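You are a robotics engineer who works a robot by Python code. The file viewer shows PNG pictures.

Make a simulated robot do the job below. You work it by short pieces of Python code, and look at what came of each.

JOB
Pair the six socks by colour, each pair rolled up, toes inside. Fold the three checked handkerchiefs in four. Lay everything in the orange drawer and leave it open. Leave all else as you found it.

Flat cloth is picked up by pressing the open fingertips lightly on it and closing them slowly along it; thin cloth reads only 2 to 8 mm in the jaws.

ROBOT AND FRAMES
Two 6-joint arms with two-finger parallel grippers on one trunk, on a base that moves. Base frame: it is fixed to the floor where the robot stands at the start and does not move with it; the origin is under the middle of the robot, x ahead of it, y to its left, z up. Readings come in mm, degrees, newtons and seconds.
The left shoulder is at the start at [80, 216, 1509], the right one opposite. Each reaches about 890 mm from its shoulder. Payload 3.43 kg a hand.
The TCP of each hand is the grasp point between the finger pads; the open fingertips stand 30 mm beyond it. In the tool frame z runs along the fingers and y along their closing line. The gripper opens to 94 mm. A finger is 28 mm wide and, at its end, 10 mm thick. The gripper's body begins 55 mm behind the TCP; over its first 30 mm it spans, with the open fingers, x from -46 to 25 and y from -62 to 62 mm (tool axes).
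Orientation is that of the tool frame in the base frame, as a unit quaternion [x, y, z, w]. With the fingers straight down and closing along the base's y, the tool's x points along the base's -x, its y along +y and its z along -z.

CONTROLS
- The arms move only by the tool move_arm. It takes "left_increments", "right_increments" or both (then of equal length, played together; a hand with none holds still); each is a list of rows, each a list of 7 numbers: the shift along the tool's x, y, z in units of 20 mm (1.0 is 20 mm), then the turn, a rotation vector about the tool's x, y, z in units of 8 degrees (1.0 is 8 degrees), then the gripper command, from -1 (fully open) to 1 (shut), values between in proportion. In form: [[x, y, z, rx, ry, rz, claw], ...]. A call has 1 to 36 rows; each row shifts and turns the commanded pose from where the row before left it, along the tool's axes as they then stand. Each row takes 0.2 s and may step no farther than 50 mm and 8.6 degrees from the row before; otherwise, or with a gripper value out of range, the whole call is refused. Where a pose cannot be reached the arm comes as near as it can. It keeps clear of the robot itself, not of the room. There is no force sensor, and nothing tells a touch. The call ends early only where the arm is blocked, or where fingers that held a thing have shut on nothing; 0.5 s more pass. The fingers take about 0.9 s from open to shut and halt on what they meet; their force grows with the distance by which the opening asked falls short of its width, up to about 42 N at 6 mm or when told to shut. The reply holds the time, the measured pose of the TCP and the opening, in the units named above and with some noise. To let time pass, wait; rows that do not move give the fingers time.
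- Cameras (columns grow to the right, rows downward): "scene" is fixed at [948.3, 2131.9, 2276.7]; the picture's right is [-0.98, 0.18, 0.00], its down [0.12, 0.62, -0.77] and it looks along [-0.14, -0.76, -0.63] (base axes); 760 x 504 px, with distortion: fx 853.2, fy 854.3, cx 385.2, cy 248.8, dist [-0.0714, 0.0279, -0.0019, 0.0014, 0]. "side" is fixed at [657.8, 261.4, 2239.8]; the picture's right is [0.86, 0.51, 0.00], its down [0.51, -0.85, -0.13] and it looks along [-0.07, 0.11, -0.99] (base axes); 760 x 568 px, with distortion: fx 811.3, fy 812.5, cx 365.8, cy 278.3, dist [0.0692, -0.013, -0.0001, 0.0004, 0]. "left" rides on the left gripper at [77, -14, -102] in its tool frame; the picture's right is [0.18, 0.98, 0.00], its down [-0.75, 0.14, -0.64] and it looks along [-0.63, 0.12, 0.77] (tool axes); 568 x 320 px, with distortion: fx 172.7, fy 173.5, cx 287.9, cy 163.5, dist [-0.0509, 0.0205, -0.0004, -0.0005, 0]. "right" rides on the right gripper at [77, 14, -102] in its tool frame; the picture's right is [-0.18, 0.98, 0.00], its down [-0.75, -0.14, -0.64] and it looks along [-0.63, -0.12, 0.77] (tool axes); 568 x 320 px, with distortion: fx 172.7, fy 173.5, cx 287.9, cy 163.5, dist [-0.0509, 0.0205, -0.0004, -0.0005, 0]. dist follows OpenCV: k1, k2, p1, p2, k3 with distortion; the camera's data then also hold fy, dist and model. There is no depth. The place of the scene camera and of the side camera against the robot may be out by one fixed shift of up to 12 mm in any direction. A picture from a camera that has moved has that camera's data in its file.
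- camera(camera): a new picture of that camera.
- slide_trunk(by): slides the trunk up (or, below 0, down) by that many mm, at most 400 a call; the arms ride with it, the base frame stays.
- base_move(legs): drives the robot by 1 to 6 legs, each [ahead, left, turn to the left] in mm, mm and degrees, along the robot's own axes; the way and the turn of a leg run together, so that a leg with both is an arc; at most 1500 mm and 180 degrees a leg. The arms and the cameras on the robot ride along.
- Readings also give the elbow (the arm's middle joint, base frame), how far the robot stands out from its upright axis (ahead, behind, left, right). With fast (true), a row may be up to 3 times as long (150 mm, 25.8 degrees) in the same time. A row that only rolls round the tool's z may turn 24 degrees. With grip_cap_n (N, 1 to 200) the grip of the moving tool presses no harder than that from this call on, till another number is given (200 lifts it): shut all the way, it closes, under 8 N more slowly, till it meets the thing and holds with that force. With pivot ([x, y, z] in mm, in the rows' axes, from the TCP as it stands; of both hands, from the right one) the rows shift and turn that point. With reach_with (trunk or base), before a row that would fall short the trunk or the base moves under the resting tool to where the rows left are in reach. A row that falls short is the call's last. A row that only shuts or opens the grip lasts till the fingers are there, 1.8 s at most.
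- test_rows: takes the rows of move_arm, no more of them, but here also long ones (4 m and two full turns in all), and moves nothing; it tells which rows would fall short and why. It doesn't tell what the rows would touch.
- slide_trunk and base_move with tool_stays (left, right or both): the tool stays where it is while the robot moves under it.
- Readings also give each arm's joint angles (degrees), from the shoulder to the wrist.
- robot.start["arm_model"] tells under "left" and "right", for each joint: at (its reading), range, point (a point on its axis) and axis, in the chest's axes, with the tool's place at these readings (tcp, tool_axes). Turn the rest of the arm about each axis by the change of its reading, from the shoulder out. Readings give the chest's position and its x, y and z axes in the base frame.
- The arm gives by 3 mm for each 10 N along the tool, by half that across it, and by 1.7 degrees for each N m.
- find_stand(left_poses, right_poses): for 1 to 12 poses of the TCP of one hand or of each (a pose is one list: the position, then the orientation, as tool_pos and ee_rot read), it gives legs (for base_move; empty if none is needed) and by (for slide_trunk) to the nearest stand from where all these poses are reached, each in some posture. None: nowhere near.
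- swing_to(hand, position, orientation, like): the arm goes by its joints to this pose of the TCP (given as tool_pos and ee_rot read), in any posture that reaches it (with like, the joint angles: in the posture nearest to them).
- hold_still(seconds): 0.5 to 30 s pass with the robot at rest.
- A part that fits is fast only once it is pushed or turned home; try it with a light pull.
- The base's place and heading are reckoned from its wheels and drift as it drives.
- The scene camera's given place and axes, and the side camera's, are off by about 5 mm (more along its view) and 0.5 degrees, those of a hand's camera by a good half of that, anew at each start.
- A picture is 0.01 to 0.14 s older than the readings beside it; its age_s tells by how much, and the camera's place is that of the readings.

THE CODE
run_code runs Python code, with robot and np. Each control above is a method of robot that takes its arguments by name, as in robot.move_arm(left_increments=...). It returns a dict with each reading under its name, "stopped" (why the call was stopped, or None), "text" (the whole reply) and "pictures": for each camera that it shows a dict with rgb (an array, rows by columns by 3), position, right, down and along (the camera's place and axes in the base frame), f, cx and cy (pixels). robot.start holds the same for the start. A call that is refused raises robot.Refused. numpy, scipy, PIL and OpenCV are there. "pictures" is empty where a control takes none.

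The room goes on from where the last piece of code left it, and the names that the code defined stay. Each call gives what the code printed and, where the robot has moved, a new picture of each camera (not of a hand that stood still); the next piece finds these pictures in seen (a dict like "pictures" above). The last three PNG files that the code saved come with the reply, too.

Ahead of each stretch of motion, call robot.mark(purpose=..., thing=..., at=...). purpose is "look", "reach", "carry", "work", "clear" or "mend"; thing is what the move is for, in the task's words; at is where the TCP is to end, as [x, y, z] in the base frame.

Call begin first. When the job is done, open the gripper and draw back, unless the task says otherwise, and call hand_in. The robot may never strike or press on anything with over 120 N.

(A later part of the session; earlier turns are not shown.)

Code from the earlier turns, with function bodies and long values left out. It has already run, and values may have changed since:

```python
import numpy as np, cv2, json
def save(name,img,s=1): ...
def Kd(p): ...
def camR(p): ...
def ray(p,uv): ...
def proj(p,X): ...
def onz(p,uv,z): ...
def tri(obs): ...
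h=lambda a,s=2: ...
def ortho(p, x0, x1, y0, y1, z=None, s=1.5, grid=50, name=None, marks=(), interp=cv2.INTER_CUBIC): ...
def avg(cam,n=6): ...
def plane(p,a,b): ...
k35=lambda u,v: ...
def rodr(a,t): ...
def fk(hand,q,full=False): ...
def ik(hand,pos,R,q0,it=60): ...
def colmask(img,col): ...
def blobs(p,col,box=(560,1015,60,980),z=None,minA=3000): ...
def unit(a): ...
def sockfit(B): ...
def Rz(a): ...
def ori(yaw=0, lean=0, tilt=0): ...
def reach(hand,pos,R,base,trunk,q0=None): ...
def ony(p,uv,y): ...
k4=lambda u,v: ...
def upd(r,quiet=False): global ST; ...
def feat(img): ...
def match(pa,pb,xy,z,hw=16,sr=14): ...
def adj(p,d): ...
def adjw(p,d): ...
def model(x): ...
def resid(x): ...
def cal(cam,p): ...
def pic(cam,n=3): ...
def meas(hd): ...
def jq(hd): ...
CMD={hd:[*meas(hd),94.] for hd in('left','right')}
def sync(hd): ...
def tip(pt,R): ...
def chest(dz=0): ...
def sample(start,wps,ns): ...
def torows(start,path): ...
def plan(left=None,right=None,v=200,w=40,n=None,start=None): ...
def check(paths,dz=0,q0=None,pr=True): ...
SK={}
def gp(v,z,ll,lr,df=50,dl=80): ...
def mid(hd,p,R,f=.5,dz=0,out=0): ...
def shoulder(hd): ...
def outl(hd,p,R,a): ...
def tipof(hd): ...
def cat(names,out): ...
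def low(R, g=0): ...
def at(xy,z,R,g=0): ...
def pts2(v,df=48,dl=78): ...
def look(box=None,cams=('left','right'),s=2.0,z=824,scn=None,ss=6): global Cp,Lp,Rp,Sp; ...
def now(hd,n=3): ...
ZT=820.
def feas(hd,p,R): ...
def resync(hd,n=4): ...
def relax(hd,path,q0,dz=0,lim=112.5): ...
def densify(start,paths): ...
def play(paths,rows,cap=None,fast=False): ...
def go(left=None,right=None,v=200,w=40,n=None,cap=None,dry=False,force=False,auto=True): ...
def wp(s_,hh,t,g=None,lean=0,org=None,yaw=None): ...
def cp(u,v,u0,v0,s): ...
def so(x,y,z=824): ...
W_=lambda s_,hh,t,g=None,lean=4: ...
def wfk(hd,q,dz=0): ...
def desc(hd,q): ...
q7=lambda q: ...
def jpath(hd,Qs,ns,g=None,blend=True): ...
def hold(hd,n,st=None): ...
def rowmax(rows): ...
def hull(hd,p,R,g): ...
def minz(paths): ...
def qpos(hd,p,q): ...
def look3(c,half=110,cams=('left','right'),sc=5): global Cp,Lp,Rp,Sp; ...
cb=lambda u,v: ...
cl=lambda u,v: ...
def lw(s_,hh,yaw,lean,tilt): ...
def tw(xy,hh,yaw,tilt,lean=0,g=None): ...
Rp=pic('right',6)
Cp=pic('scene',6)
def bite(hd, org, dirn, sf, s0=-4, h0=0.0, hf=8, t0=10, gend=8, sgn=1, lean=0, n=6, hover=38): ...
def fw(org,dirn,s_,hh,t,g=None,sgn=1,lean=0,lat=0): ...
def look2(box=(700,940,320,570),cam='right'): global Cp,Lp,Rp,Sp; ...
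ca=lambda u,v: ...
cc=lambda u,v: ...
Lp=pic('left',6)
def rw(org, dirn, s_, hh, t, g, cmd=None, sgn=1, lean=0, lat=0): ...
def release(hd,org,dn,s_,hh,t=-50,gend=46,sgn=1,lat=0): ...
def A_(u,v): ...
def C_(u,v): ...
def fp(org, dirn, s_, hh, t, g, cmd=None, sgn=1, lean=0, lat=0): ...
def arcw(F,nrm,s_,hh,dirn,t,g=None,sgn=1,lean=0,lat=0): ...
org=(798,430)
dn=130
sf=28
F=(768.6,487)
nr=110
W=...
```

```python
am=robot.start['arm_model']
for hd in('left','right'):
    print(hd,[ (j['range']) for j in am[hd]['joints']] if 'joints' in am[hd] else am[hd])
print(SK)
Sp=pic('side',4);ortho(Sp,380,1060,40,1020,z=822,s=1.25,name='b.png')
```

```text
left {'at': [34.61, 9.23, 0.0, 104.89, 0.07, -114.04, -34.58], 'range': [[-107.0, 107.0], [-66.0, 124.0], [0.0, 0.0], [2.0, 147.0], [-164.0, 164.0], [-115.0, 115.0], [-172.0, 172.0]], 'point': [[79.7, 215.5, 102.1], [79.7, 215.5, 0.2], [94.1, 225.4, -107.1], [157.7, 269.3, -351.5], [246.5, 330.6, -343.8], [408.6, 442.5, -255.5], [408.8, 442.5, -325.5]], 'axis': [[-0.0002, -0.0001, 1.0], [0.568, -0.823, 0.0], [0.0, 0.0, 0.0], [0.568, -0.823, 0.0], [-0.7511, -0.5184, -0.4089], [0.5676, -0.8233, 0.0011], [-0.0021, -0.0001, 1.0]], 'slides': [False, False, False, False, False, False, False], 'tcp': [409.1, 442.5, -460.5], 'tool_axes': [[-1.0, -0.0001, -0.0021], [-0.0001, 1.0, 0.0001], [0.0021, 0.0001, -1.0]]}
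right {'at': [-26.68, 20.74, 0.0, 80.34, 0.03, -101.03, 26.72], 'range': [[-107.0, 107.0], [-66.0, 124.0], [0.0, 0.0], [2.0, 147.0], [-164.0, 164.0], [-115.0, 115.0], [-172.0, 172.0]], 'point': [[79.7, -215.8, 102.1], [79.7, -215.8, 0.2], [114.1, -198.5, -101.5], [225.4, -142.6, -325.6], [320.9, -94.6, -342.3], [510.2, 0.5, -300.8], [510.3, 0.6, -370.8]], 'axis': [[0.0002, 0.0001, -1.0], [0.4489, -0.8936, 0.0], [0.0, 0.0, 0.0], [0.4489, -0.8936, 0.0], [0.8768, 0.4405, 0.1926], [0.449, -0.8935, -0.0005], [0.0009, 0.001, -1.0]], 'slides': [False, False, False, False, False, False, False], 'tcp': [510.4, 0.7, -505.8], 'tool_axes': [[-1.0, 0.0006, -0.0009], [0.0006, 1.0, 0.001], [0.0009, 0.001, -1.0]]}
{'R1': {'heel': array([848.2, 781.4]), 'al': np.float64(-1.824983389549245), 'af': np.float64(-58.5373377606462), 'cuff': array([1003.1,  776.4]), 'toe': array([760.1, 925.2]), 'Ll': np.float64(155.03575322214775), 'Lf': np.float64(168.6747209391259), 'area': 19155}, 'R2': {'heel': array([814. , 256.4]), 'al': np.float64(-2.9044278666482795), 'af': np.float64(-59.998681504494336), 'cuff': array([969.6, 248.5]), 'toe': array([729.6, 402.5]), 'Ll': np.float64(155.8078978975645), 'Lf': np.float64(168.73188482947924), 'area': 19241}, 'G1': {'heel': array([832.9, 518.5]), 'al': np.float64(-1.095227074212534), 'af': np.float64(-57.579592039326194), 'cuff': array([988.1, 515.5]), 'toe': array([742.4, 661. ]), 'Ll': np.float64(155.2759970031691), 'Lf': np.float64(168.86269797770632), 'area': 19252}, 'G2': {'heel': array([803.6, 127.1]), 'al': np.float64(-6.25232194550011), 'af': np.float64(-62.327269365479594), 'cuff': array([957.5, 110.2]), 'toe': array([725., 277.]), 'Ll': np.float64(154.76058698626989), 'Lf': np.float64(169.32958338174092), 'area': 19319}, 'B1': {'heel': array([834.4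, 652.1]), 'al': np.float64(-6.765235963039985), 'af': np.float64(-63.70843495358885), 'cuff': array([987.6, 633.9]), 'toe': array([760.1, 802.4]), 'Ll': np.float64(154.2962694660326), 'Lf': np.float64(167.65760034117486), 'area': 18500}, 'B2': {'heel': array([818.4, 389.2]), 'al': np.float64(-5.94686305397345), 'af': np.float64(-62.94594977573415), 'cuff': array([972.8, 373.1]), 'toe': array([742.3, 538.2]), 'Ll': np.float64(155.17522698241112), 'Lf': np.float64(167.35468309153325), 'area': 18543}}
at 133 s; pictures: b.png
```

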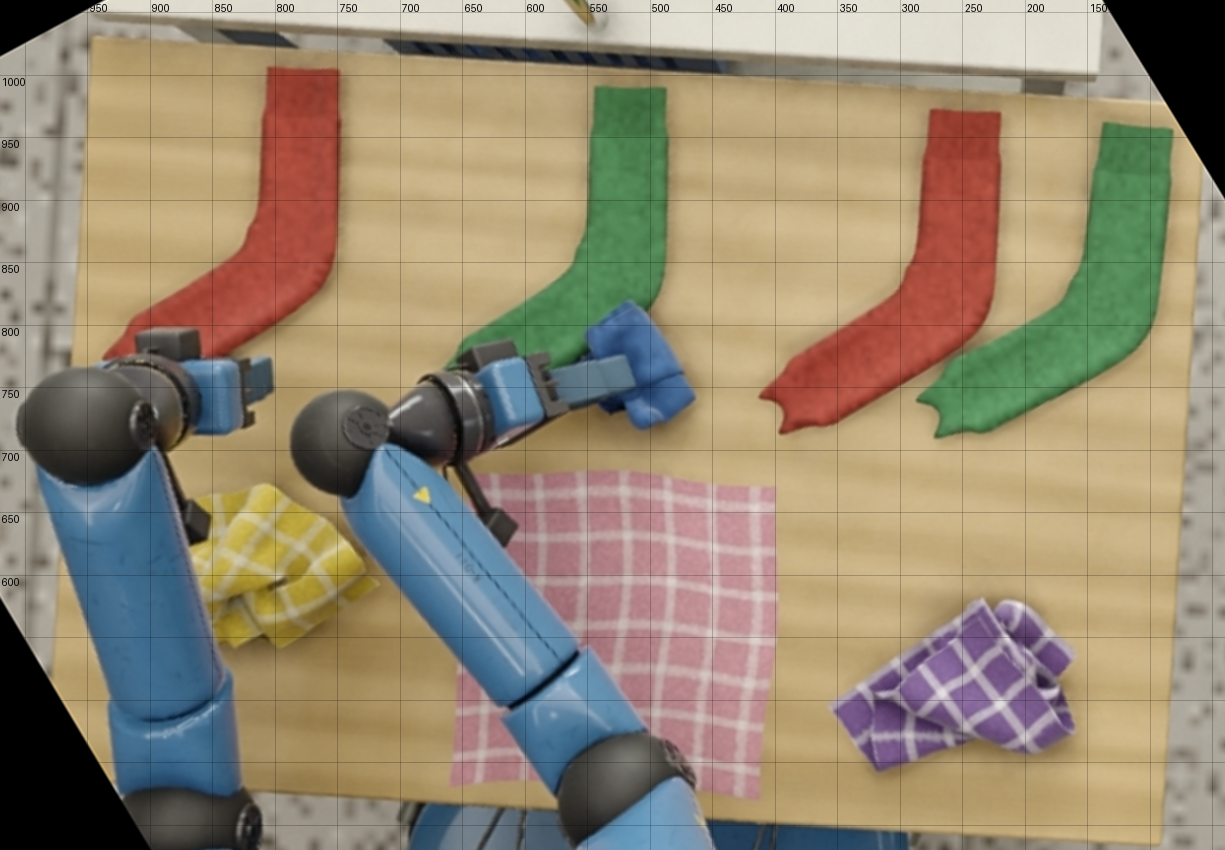

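```python
E=np.array(F)+unit(nr)*33+np.array([-12,-3]);de=112
robot.mark(purpose='work',thing='blue socks: settle the roll',at=list(fw(E,de,0,22,-48)[0]))
go(right=[fw(E,de,0,22,-48)],n=3)
W=[fp(E,de,3,19,-48,16,19),fp(E,de,11,21,-47,25,27),fp(E,de,21,34,-42,32),fp(E,de,16,65,-20,30),(np.array([800,505,945.]),ori(10,20,0),30)]
robot.mark(purpose='clear',thing='blue socks',at=list(W[-1][0]))
go(right=W,n=[2,1,1,3,3])
robot.mark(purpose='reach',thing='red socks: stand square to the table',at=[861,804,900])
r=robot.base_move(legs=[[0,0,-10.2]]);upd(r)
resync('left');resync('right');o,Rb=chest();print(o,np.degrees(np.arctan2(Rb[1,0],Rb[0,0])),shoulder('left'),shoulder('right'))
look((660,1020,420,1000),cams=('left','right'),s=1.8)
```

```text
right rows 3 err 0.1@1 qmin [ -29.   22.   78.  -50. -110.    1.] qmax [ -28.   24.   81.  -49. -110.    2.] dq 2.0 elbowz 966
  right t 134.2 [737.2 533.9 863.4] dev [ 0.2 -1.8  1.3] rot 0.2 open 7.9 q [ -29.   22.   81.  -50. -110.    1.] chest z 1287.9
right extra lean max 13.5 end 0.0
right rows 11 err 0.1@2 qmin [ -29.   17.   81.  -50. -112.   -3.] qmax [  -6.   23.  109.   -2. -108.    4.] dq 8.0 elbowz 951
  right t 137.2 [800.4 503.5 946. ] dev [ 0.4 -1.5  1. ] rot 0.4 open 28.6 q [  -6.   24.  105.   -2. -109.    4.] chest z 1287.9
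t 138.5 stopped: None
  left [779.6, 696.1, 928.4] open 39.4 q [-9.4, 26.5, 0.0, 98.0, -0.2, -112.2, 0.3]
  right [777.4, 393.9, 946.2] open 28.6 q [-5.5, 23.7, 0.0, 104.7, -1.6, -108.8, 4.0]
[ 182.8  578.  1287.9] -1.214743340117059 [ 267.4  792.3 1287.6] [ 258.2  360.4 1288.1]
at 138 s; pictures: scene, right, left, side, a.png, b.png, c.png
```

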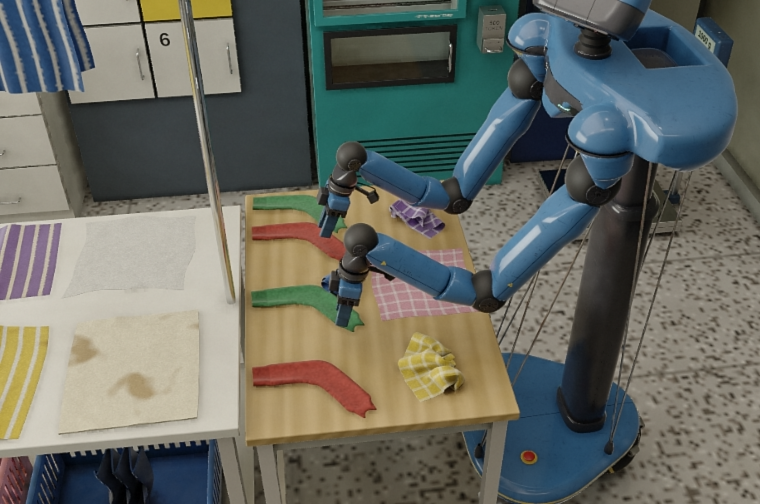

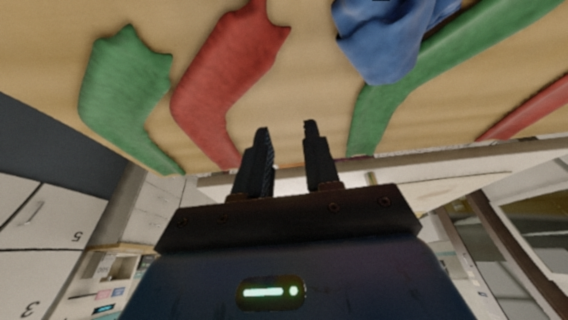

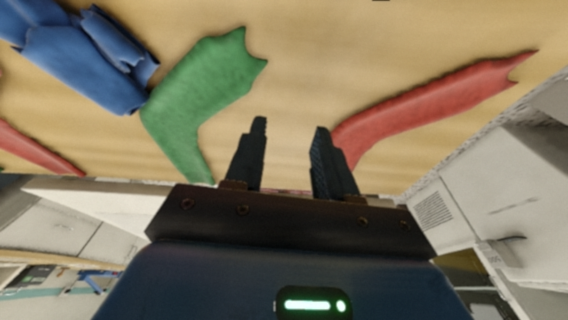

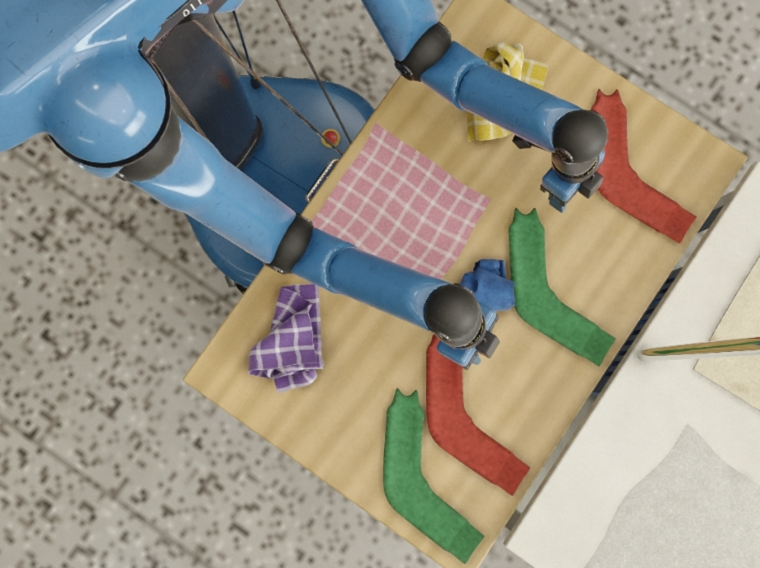

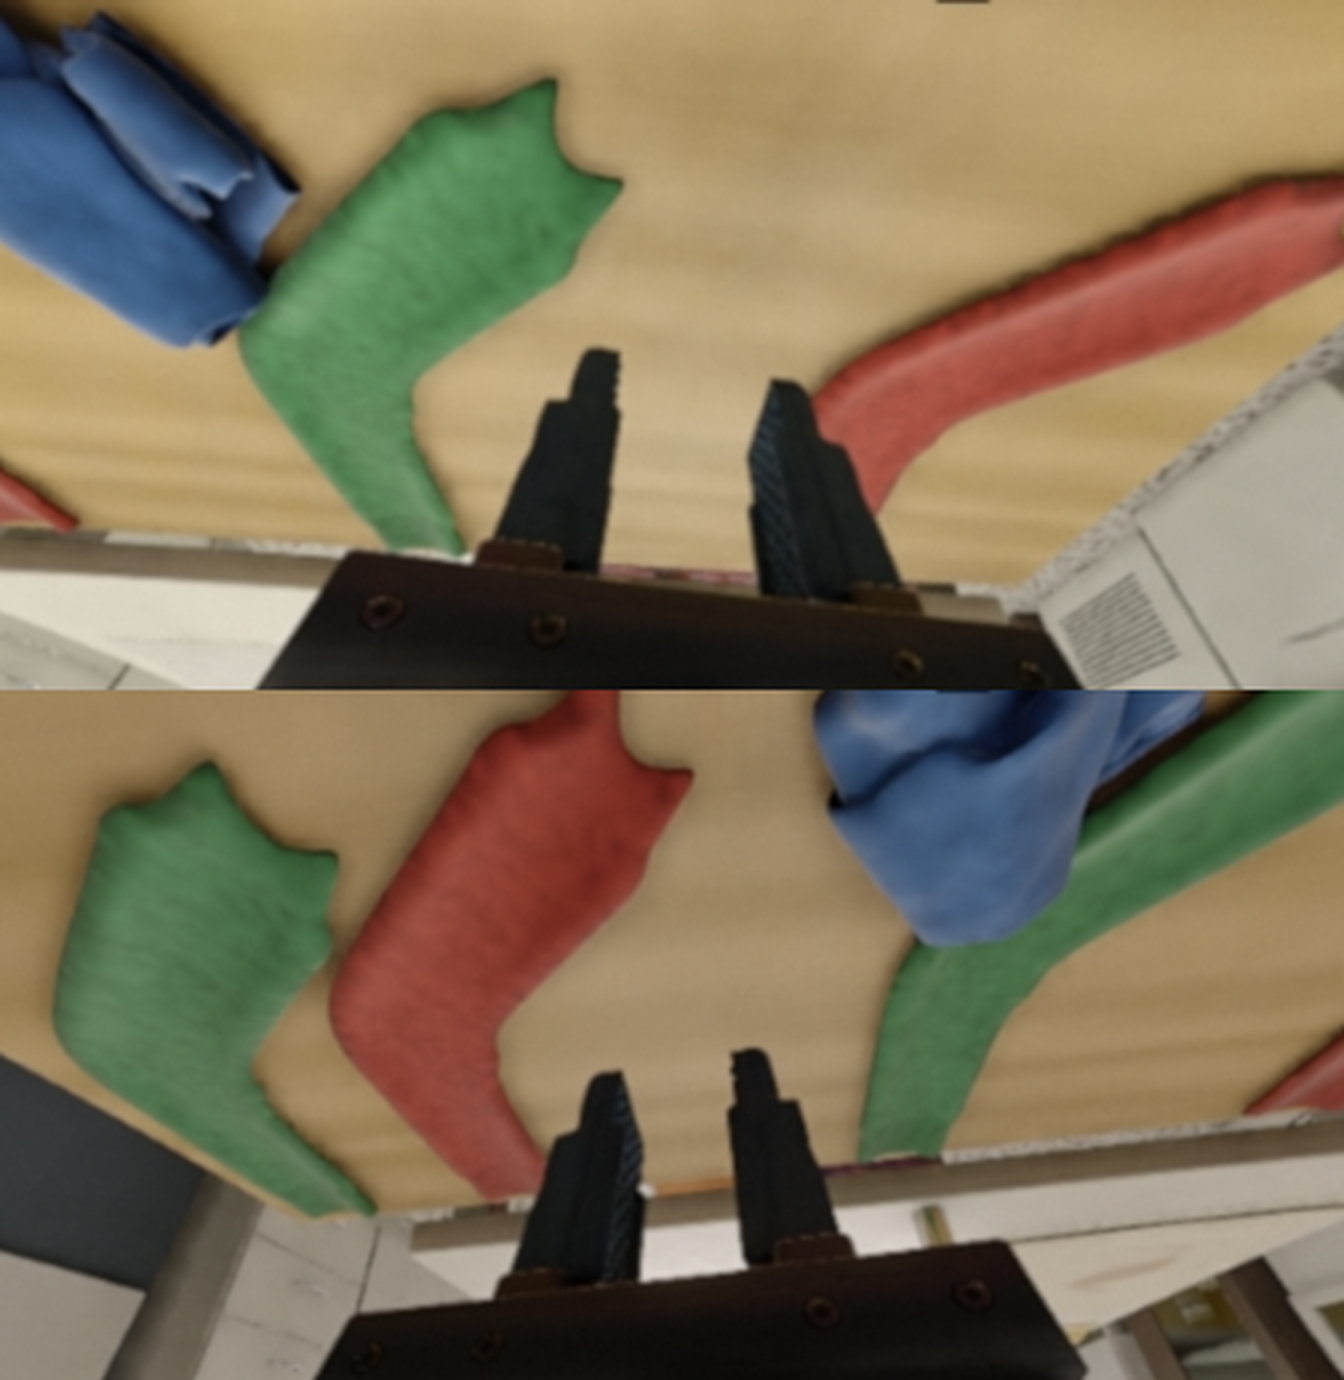

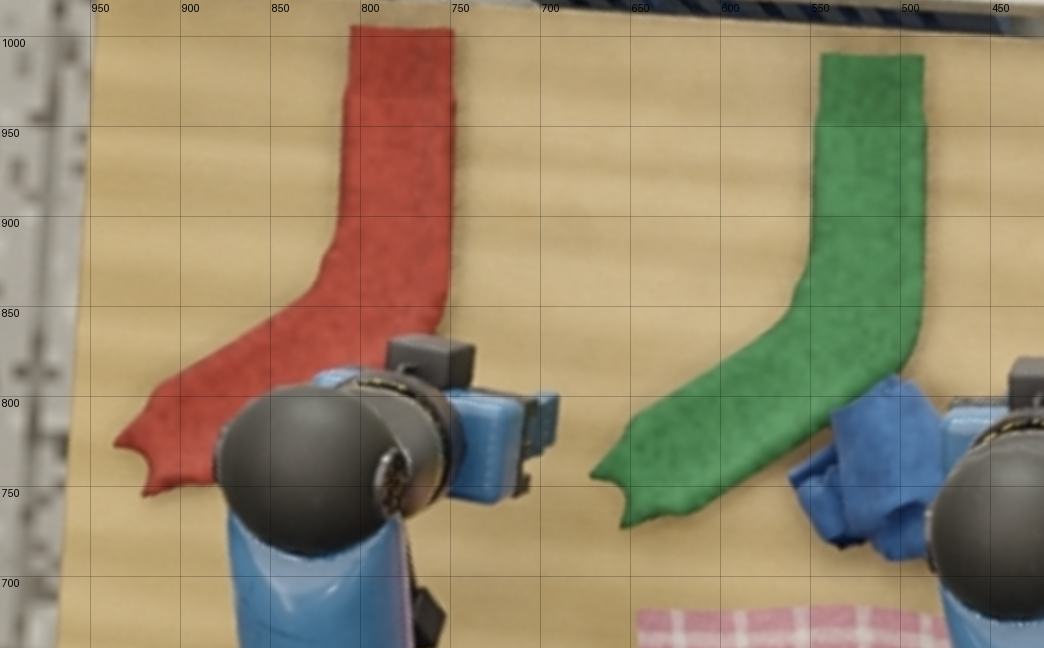

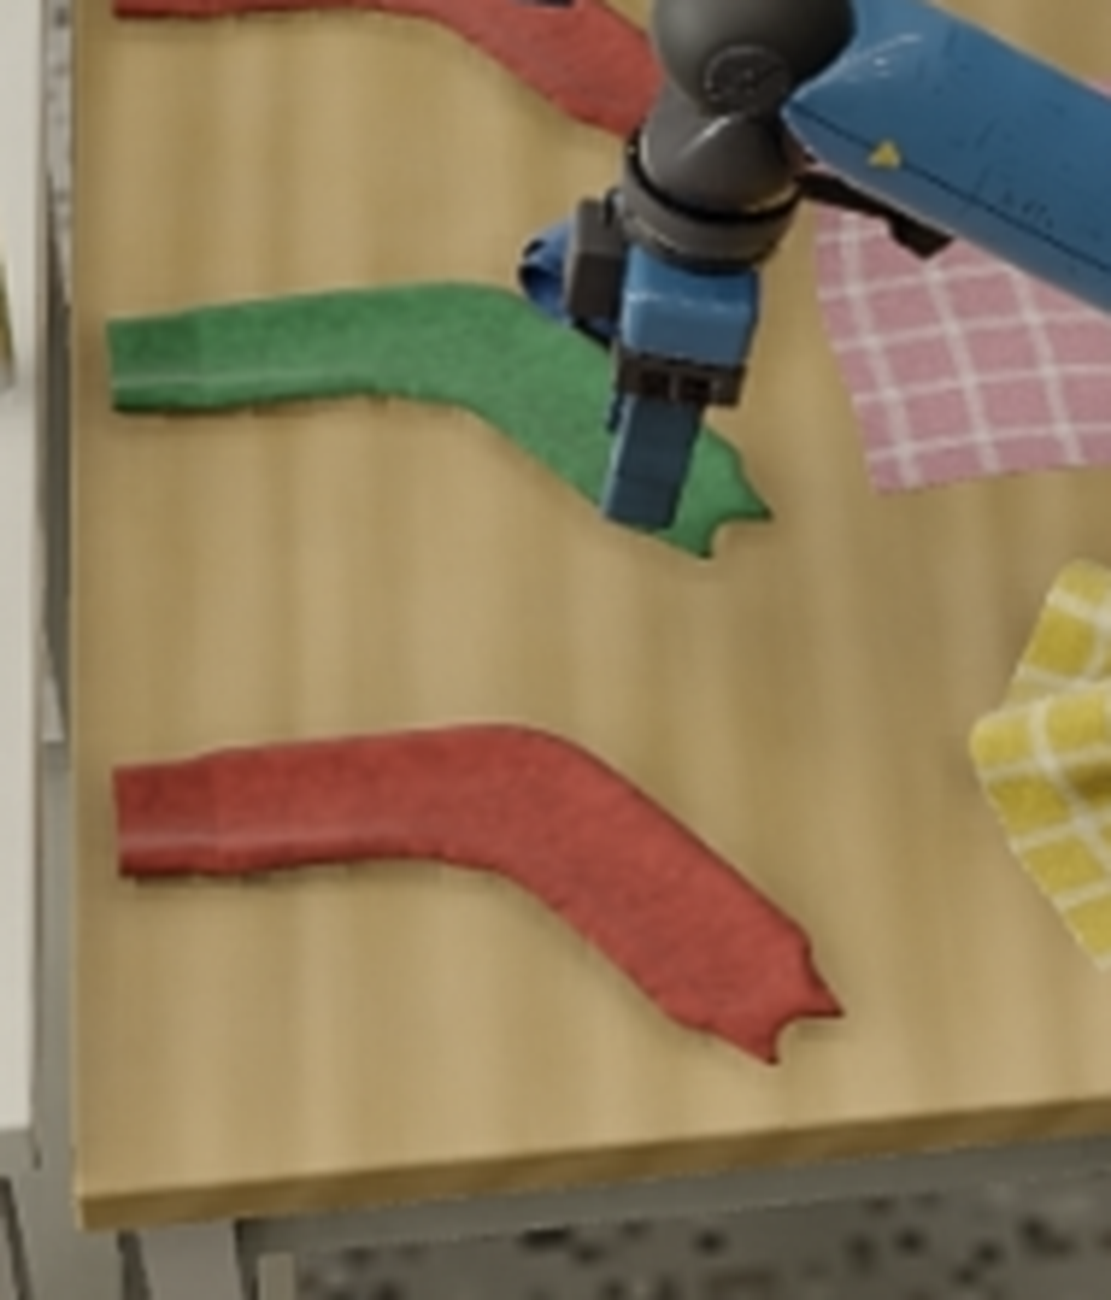

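```python
print('G1 ears by left cam',onz(Lp,(60+555/3,80/3),822),onz(Lp,(60+622/3,180/3),822))
print('R2 ear by right cam',onz(Rp,(60+692/3,(772-690)/3),822),'G2 ears',onz(Rp,(60+210/3,(763-690)/3),822),onz(Rp,(60+336/3,(853-690)/3),822))
def rot2(v,a): return (Rz(a)[:2,:2]@np.array(v,float))
def slide_w(heel,rot,S,z,g=84,d=54):
    off=(-d*unit(S['af'])+d*unit(S['al']))/2;ch=(S['af']+S['al'])/2
    R=ori(ch+90+rot);xy=np.array(heel)+rot2(off,rot);return (tip([xy[0],xy[1],z],R),R,g)
S=SK['R1']
path=[((848.2,781.4),0),((812,798),-28),((778,821),-50),((748,842),-70),((731,842),-85)]
Wa=[slide_w(S['heel'],0,S,860),slide_w(S['heel'],0,S,820.3)]
Ws=[slide_w(h,a,S,820.3) for h,a in path[1:]]
go(left=Wa+Ws,dry=True)
for h,a in path:
    print(a,'toe',np.array(h)-S['Lf']*unit(S['af']+a),'cuff corners',[np.array(h)+S['Ll']*unit(S['al']+a)+k*29*unit(S['al']+a+90) for k in(-1,1)])
```

```text
G1 ears by left cam [728.2 653.4 822. ] [755.8 670.9 822. ]
R2 ear by right cam [743.5 411.5 822. ] G2 ears [711.1 268.6 822. ] [740.8 285.8 822. ]
left extra lean max 1.5 end 0.0
left rows 22 err 0.3@16 qmin [  -9.   24.   55.   -2. -112.  -30.] qmax [  6.  44.  98.  -0. -98.  59.] dq 8.0 elbowz 971
0 toe [760.2 925.3] cuff corners [array([1002.2,  747.5]), array([1004.1,  805.4])]
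-28 toe [801.8 966.4] cuff corners [array([932.1, 695.7]), array([960.9, 746.1])]
-50 toe [831.6 980.9] cuff corners [array([851. , 681.2]), array([896.6, 717. ])]
-70 toe [853.1 973.9] cuff corners [array([768.8, 685.7]), array([823.9, 703.7])]
-85 toe [866.7 942.2] cuff corners [array([710.6, 685.6]), array([768.5, 688.8])]
at 138 s; pictures: none, as the robot has not moved
```

```python
robot.mark(purpose='reach',thing='left red sock',at=list(Wa[-1][0]))
go(left=Wa,v=[220,90],w=42)
robot.mark(purpose='carry',thing='left red sock: slide it crosswise for rolling',at=list(Ws[-1][0]))
go(left=Ws,v=110,w=36)
look((660,1020,600,1000),cams=('left',),s=2.4)
```

```text
left extra lean max 1.5 end 0.0
left rows 12 err 0.2@9 qmin [  -9.   26.   55.   -2. -112.    8.] qmax [  2.  44.  98.  -0. -98.  59.] dq 7.0 elbowz 980
  left t 141.2 [860.9 804.2 853.2] dev [-0.2  0.7  2.9] rot 0.2 open 84.5 q [  3.  43.  55.   0. -98.  58.] chest z 1288.0
left rows 14 err 0.3@2 qmin [   3.   24.   55.    0. -112.  -30.] qmax [  7.  43.  88.   0. -98.  51.] dq 7.0 elbowz 972
  left t 144.4 [754.4 831.5 853.1] dev [0.2 0.4 2.8] rot 0.4 open 84.5 q [   6.   24.   89.    0. -112.  -30.] chest z 1287.9
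at 144 s; pictures: scene, left, side, a.png, b.png, c.png
```

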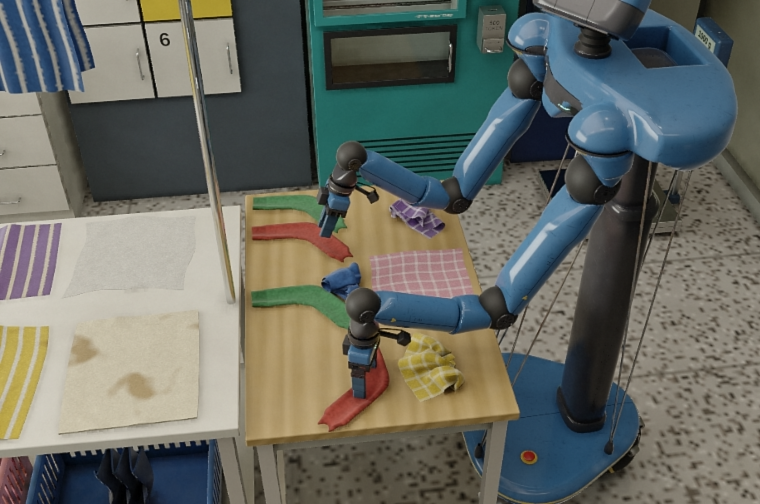

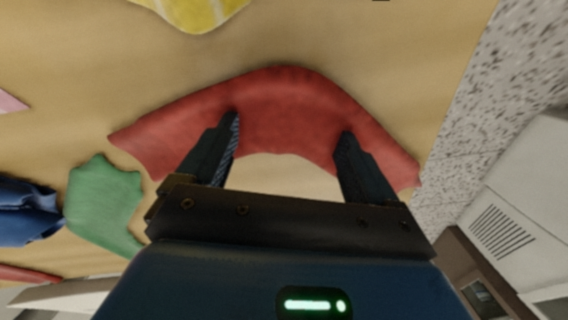

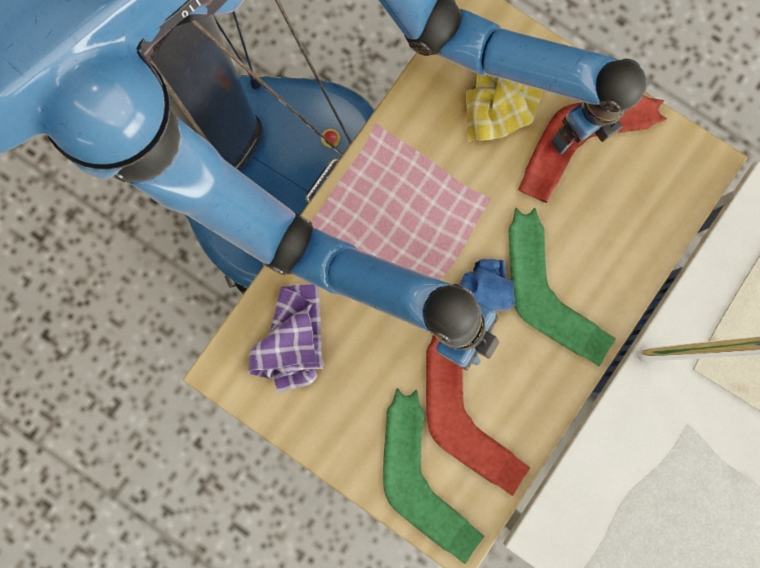

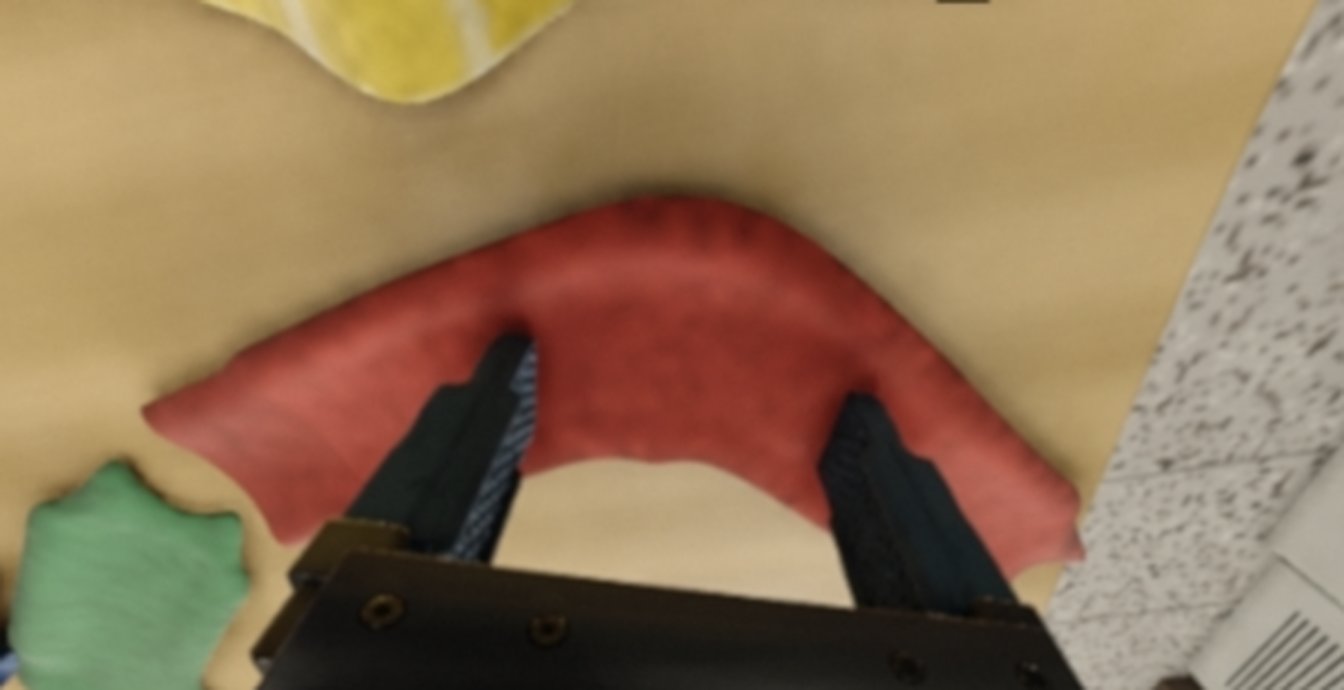

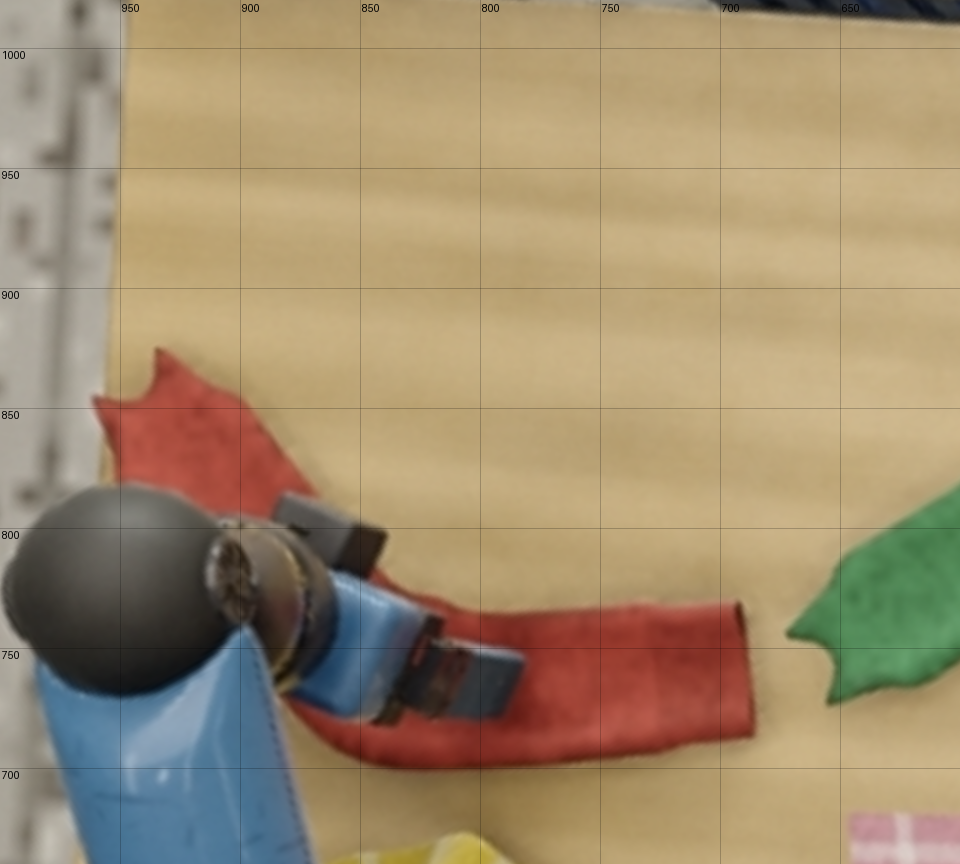

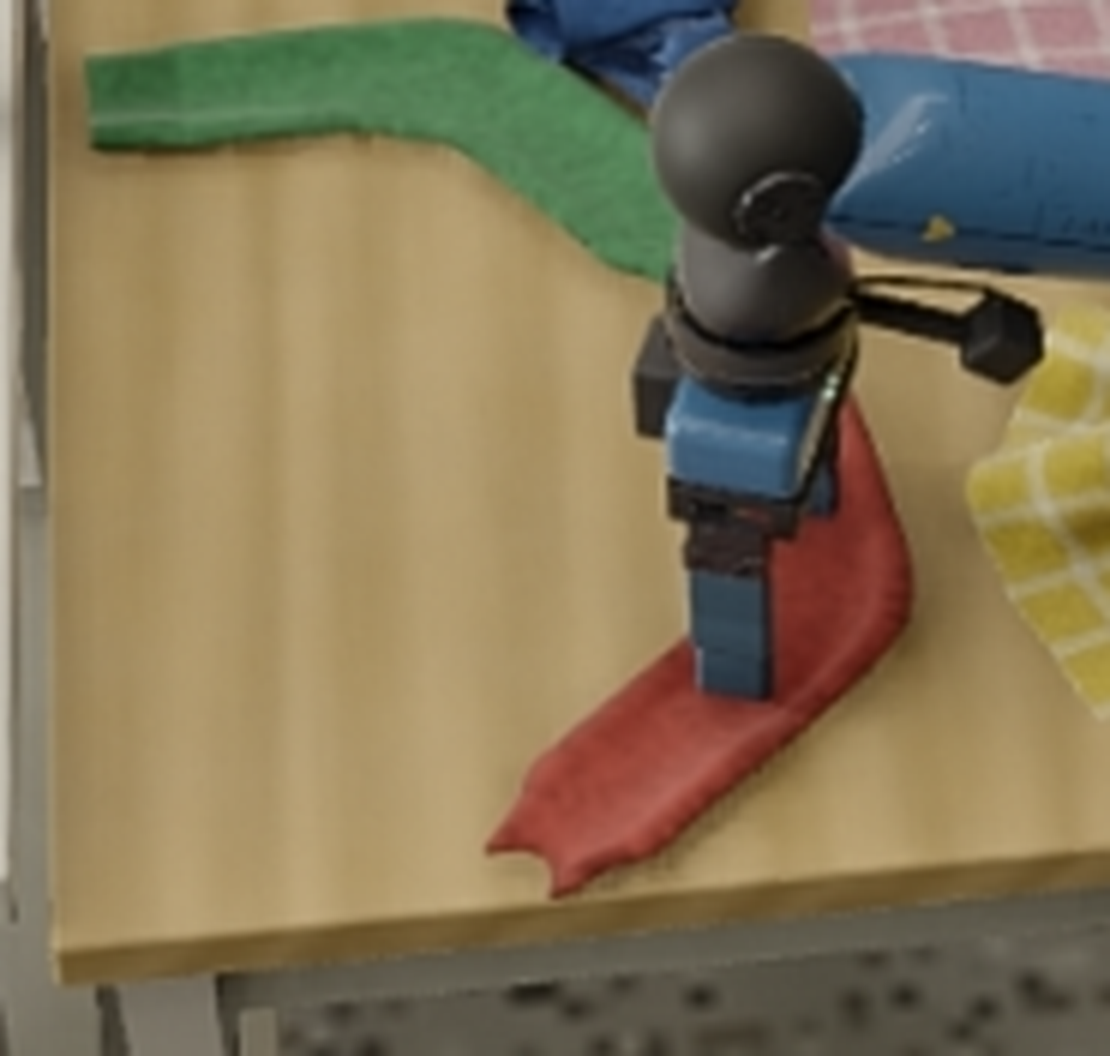

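```python
def grips(S,heel,rot,h,lean=(12,12),g=None,gg=0,a=42,b=62,sh=4,tilt=(0,0)):
    af=S['af']+rot;al=S['al']+rot;heel=np.array(heel,float)
    pl=heel-(S['Lf']-a)*unit(af)+sh*unit(af-90);pr=heel+(S['Ll']-b)*unit(al)+sh*unit(al-90)
    Rl=ori(af,lean[0],tilt[0]);Rr=ori(al,lean[1],tilt[1]);h=np.broadcast_to(h,(2,))
    return (at(pl,ZT+h[0],Rl,gg),Rl,g),(at(pr,ZT+h[1],Rr,gg),Rr,g)
S=SK['R2'];o,Rb=chest()
for ln in(4,8,12,16):
    L_,R_=grips(S,S['heel'],0,.5,(ln,ln));print(ln,feas('left',*L_[:2]),feas('right',*R_[:2]))
for ln in(-4,0,4,8):
    L_,R_=grips(S,(731,843),-82.7,3,(ln,ln));print(ln,feas('left',*L_[:2]),feas('right',*R_[:2]))
```

```text
4 ([-40, 52, 37, 1, -86, -19], np.float64(0.1), 1096) ([9, 62, 17, 0, -75, -7], np.float64(0.1), 1151)
8 ([-39, 47, 47, 3, -86, -19], np.float64(0.0), 1070) ([9, 52, 37, 1, -81, -7], np.float64(0.1), 1096)
12 ([-39, 43, 54, 4, -86, -20], np.float64(0.3), 1051) ([9, 47, 46, 2, -82, -7], np.float64(0.0), 1069)
16 ([-38, 40, 59, 6, -84, -20], np.float64(0.1), 1035) ([9, 43, 54, 2, -81, -8], np.float64(0.1), 1049)
-4 ([14, 37, 67, -2, -100, -156], np.float64(0.0), 1020) ([-39, 46, 50, 3, -93, 124], np.float64(0.1), 1064)
0 ([14, 40, 62, 0, -101, -156], np.float64(0.0), 1033) ([-40, 49, 45, 0, -93, 125], np.float64(0.2), 1077)
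4 ([15, 43, 56, 2, -102, -156], np.float64(0.0), 1048) ([-42, 52, 39, -3, -93, 126], np.float64(0.0), 1093)
8 ([16, 47, 49, 3, -103, -157], np.float64(0.0), 1066) ([-43, 56, 30, -6, -91, 127], np.float64(0.0), 1115)
at 144 s; pictures: none, as the robot has not moved
```

```python
S=SK['R2'];LN=(12,9)
hL,hR=grips(S,S['heel'],0,38,LN,30);dL,dR=grips(S,S['heel'],0,0.3,LN,30)
pL=CMD['left'][0];RL=CMD['left'][1]
WL=[(pL+[0,-6,32],ori(-26,6),70),(np.array([752,640,935.]),ori(-38,20),40),(np.array([744,440,925.]),ori(-55,16),30),hL,dL]
WR=[(CMD['right'][0]+[14,-16,-3],None,30),(np.array([865,295,922.]),ori(-2,16),30),(hR[0]+[-3,3,10],hR[1],30),hR,dR]
robot.mark(purpose='reach',thing='second red sock',at=list(dL[0]))
go(left=WL,right=WR,v=[170,240,240,200,80])
go(left=[(None,None,4),(None,None,0)],right=[(None,None,4),(None,None,0)],n=[5,2])
look3((820,310,830),170)
Sp=pic('side',4);ortho(Sp,660,920,640,1000,z=824,s=3,grid=20,name='b.png')
```

```text
left extra lean max 3.0 end 0.0
left rows 16 err 0.1@15 qmin [ -39.   20.   54.    3. -112.  -30.] qmax [  7.  44. 106.   8. -86. -18.] dq 11.0 elbowz 960
right rows 16 err 0.3@13 qmin [  -4.   25.   40.   -1. -107.   -7.] qmax [  9.  51. 101.   1. -82.   3.] dq 6.0 elbowz 976
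  left t 148.0 [744.2 369.2 855. ] dev [ 0.2 -0.3  2.4] rot 0.2 open 29.1 q [-39.  44.  54.   4. -86. -20.] chest z 1288.0
  right t 148.0 [902.4 246.3 854.2] dev [-0.4 -1.5  2.1] rot 0.2 open 28.6 q [  9.  51.  40.   1. -82.  -7.] chest z 1288.0
left rows 7 err 0.0@0 qmin [-39.  44.  53.   4. -86. -20.] qmax [-39.  44.  53.   4. -86. -20.] dq 0.0 elbowz 1052
right rows 7 err 0.1@0 qmin [  9.  51.  39.   1. -81.  -7.] qmax [  9.  51.  39.   1. -81.  -7.] dq 0.0 elbowz 1090
  left t 151.6 [743.8 369.4 855. ] dev [-0.2 -0.1  2.4] rot 0.2 open 3.0 q [-39.  44.  54.   4. -86. -20.] chest z 1287.9
  right t 151.6 [901.9 246.2 854.3] dev [-0.9 -1.6  2.2] rot 0.1 open 2.9 q [  9.  51.  40.   1. -82.  -8.] chest z 1287.9
at 152 s; pictures: scene, right, left, side, a.png, c.png, b.png
```

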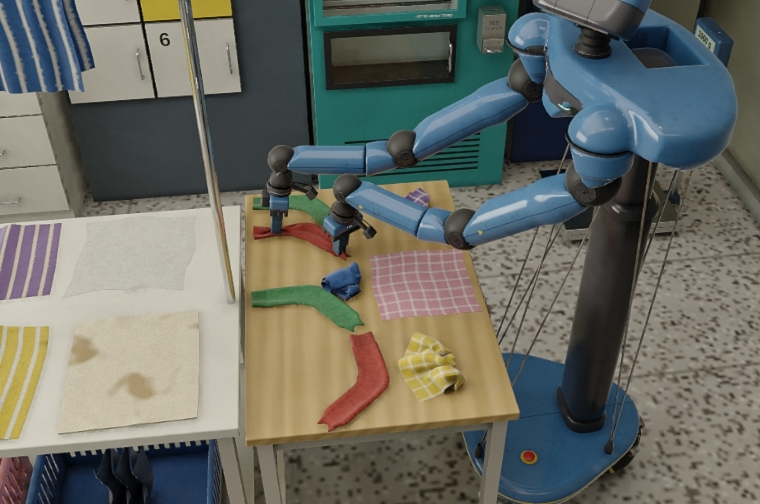

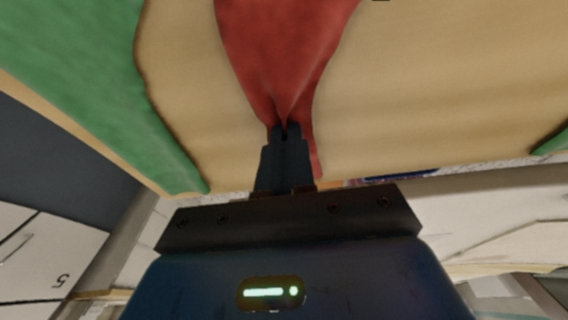

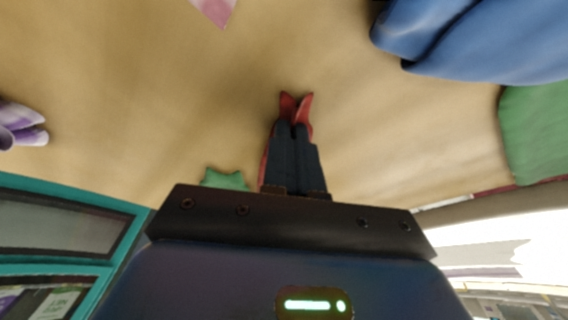

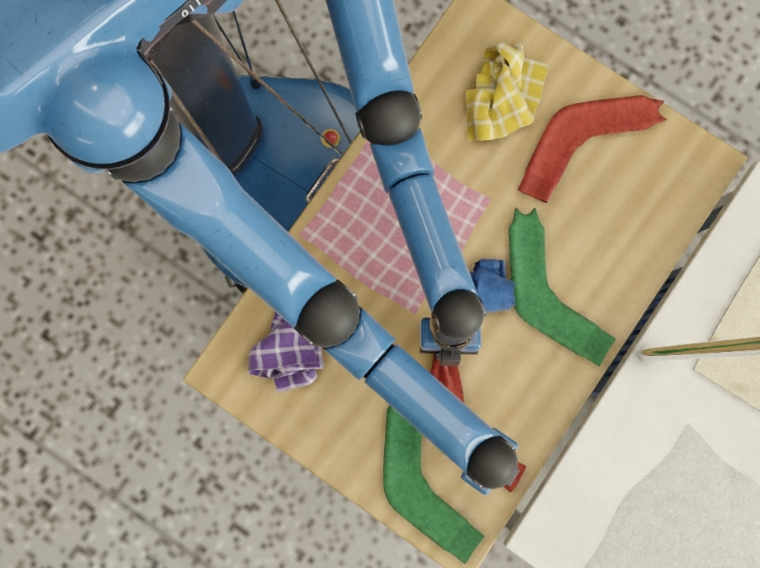

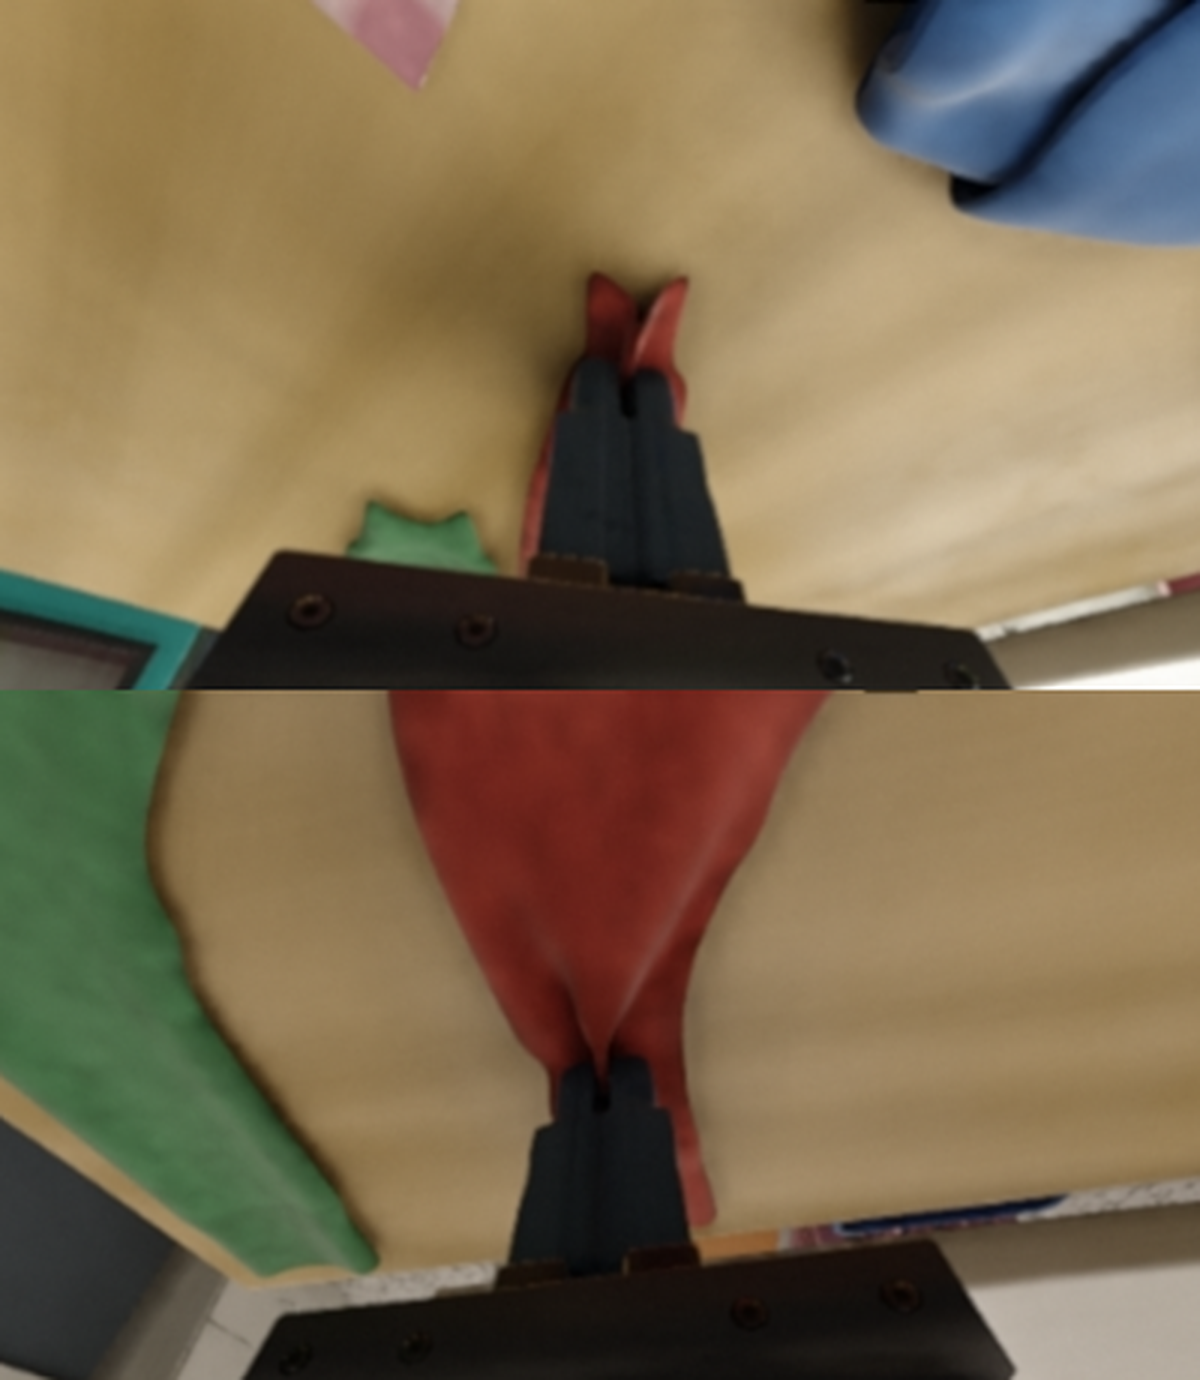

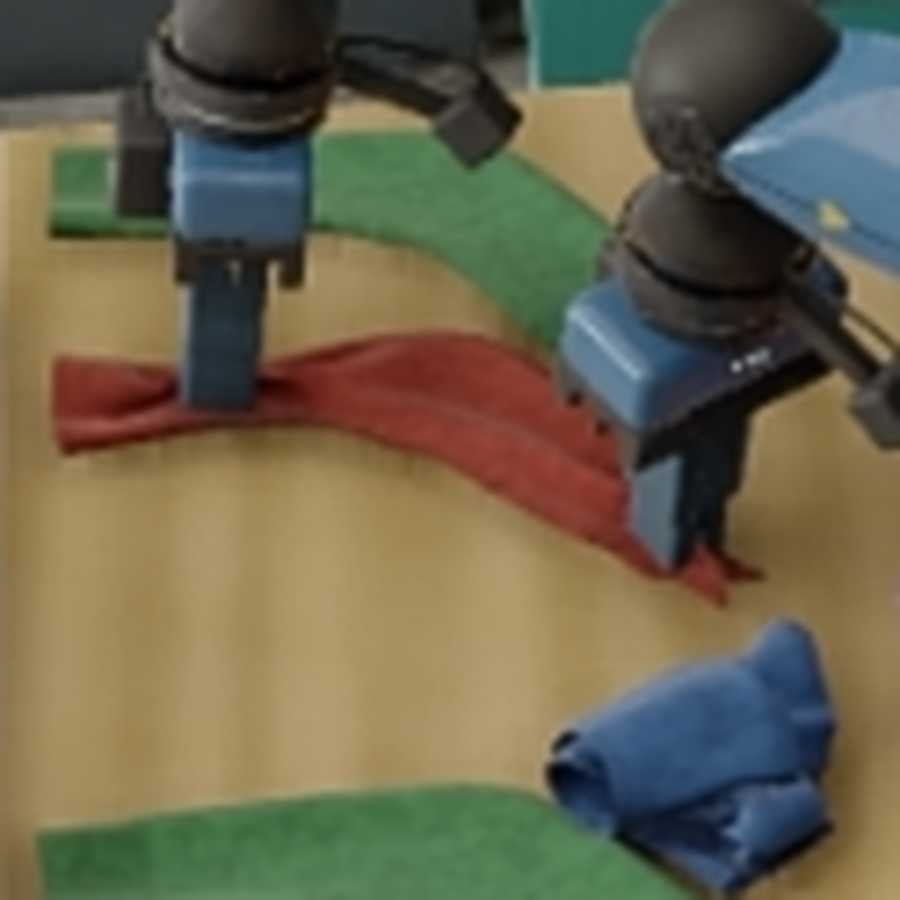

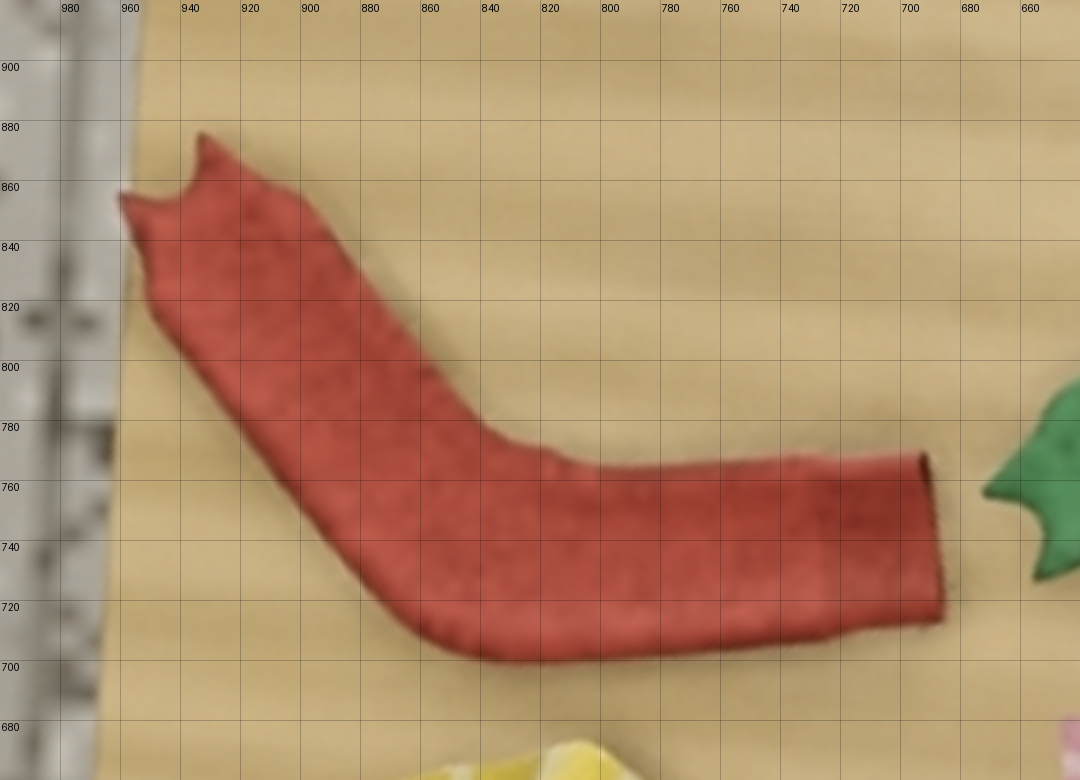

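```python
S=SK['R2'];HT=np.array([730.4,844.5]);RT=-83.0
P=[((814,258),0,40,(13,11)),((800,340),-12,85,(16,14)),((775,520),-38,95,(18,10)),((742,730),-68,85,(12,3)),(HT+[-7,0],RT,42,(5,3))]
WW=[grips(S,h,a,z,ln) for h,a,z,ln in P]
robot.mark(purpose='carry',thing='second red sock onto its partner',at=list(WW[-1][0][0]))
go(left=[w[0] for w in WW],right=[w[1] for w in WW],v=[110,200,230,230,160],w=36)
look3((780,830,850),170)
```

```text
left extra lean max 18.0 end 0.0
right extra lean max 4.5 end 0.0
left rows 19 err 0.3@0 qmin [ -39.   29.   57.    2. -112. -157.] qmax [ 15.  43.  95.  21. -88. -20.] dq 11.0 elbowz 990
right rows 19 err 0.0@15 qmin [ -42.   40.   45.   -9. -112.   -7.] qmax [  9.  50.  77.   1. -85. 126.] dq 10.0 elbowz 1034
  left t 156.7 [824.  925.8 894.1] dev [-0.3  0.3  1. ] rot 0.2 open 2.9 q [  16.   43.   63.    2. -110. -156.] chest z 1287.9
  right t 156.7 [726.7 750.1 895.2] dev [ 0.7 -2.1  2.5] rot 0.2 open 2.9 q [ -42.   49.   52.   -2. -102.  126.] chest z 1287.9
at 157 s; pictures: scene, right, left, side, a.png, b.png, c.png
```

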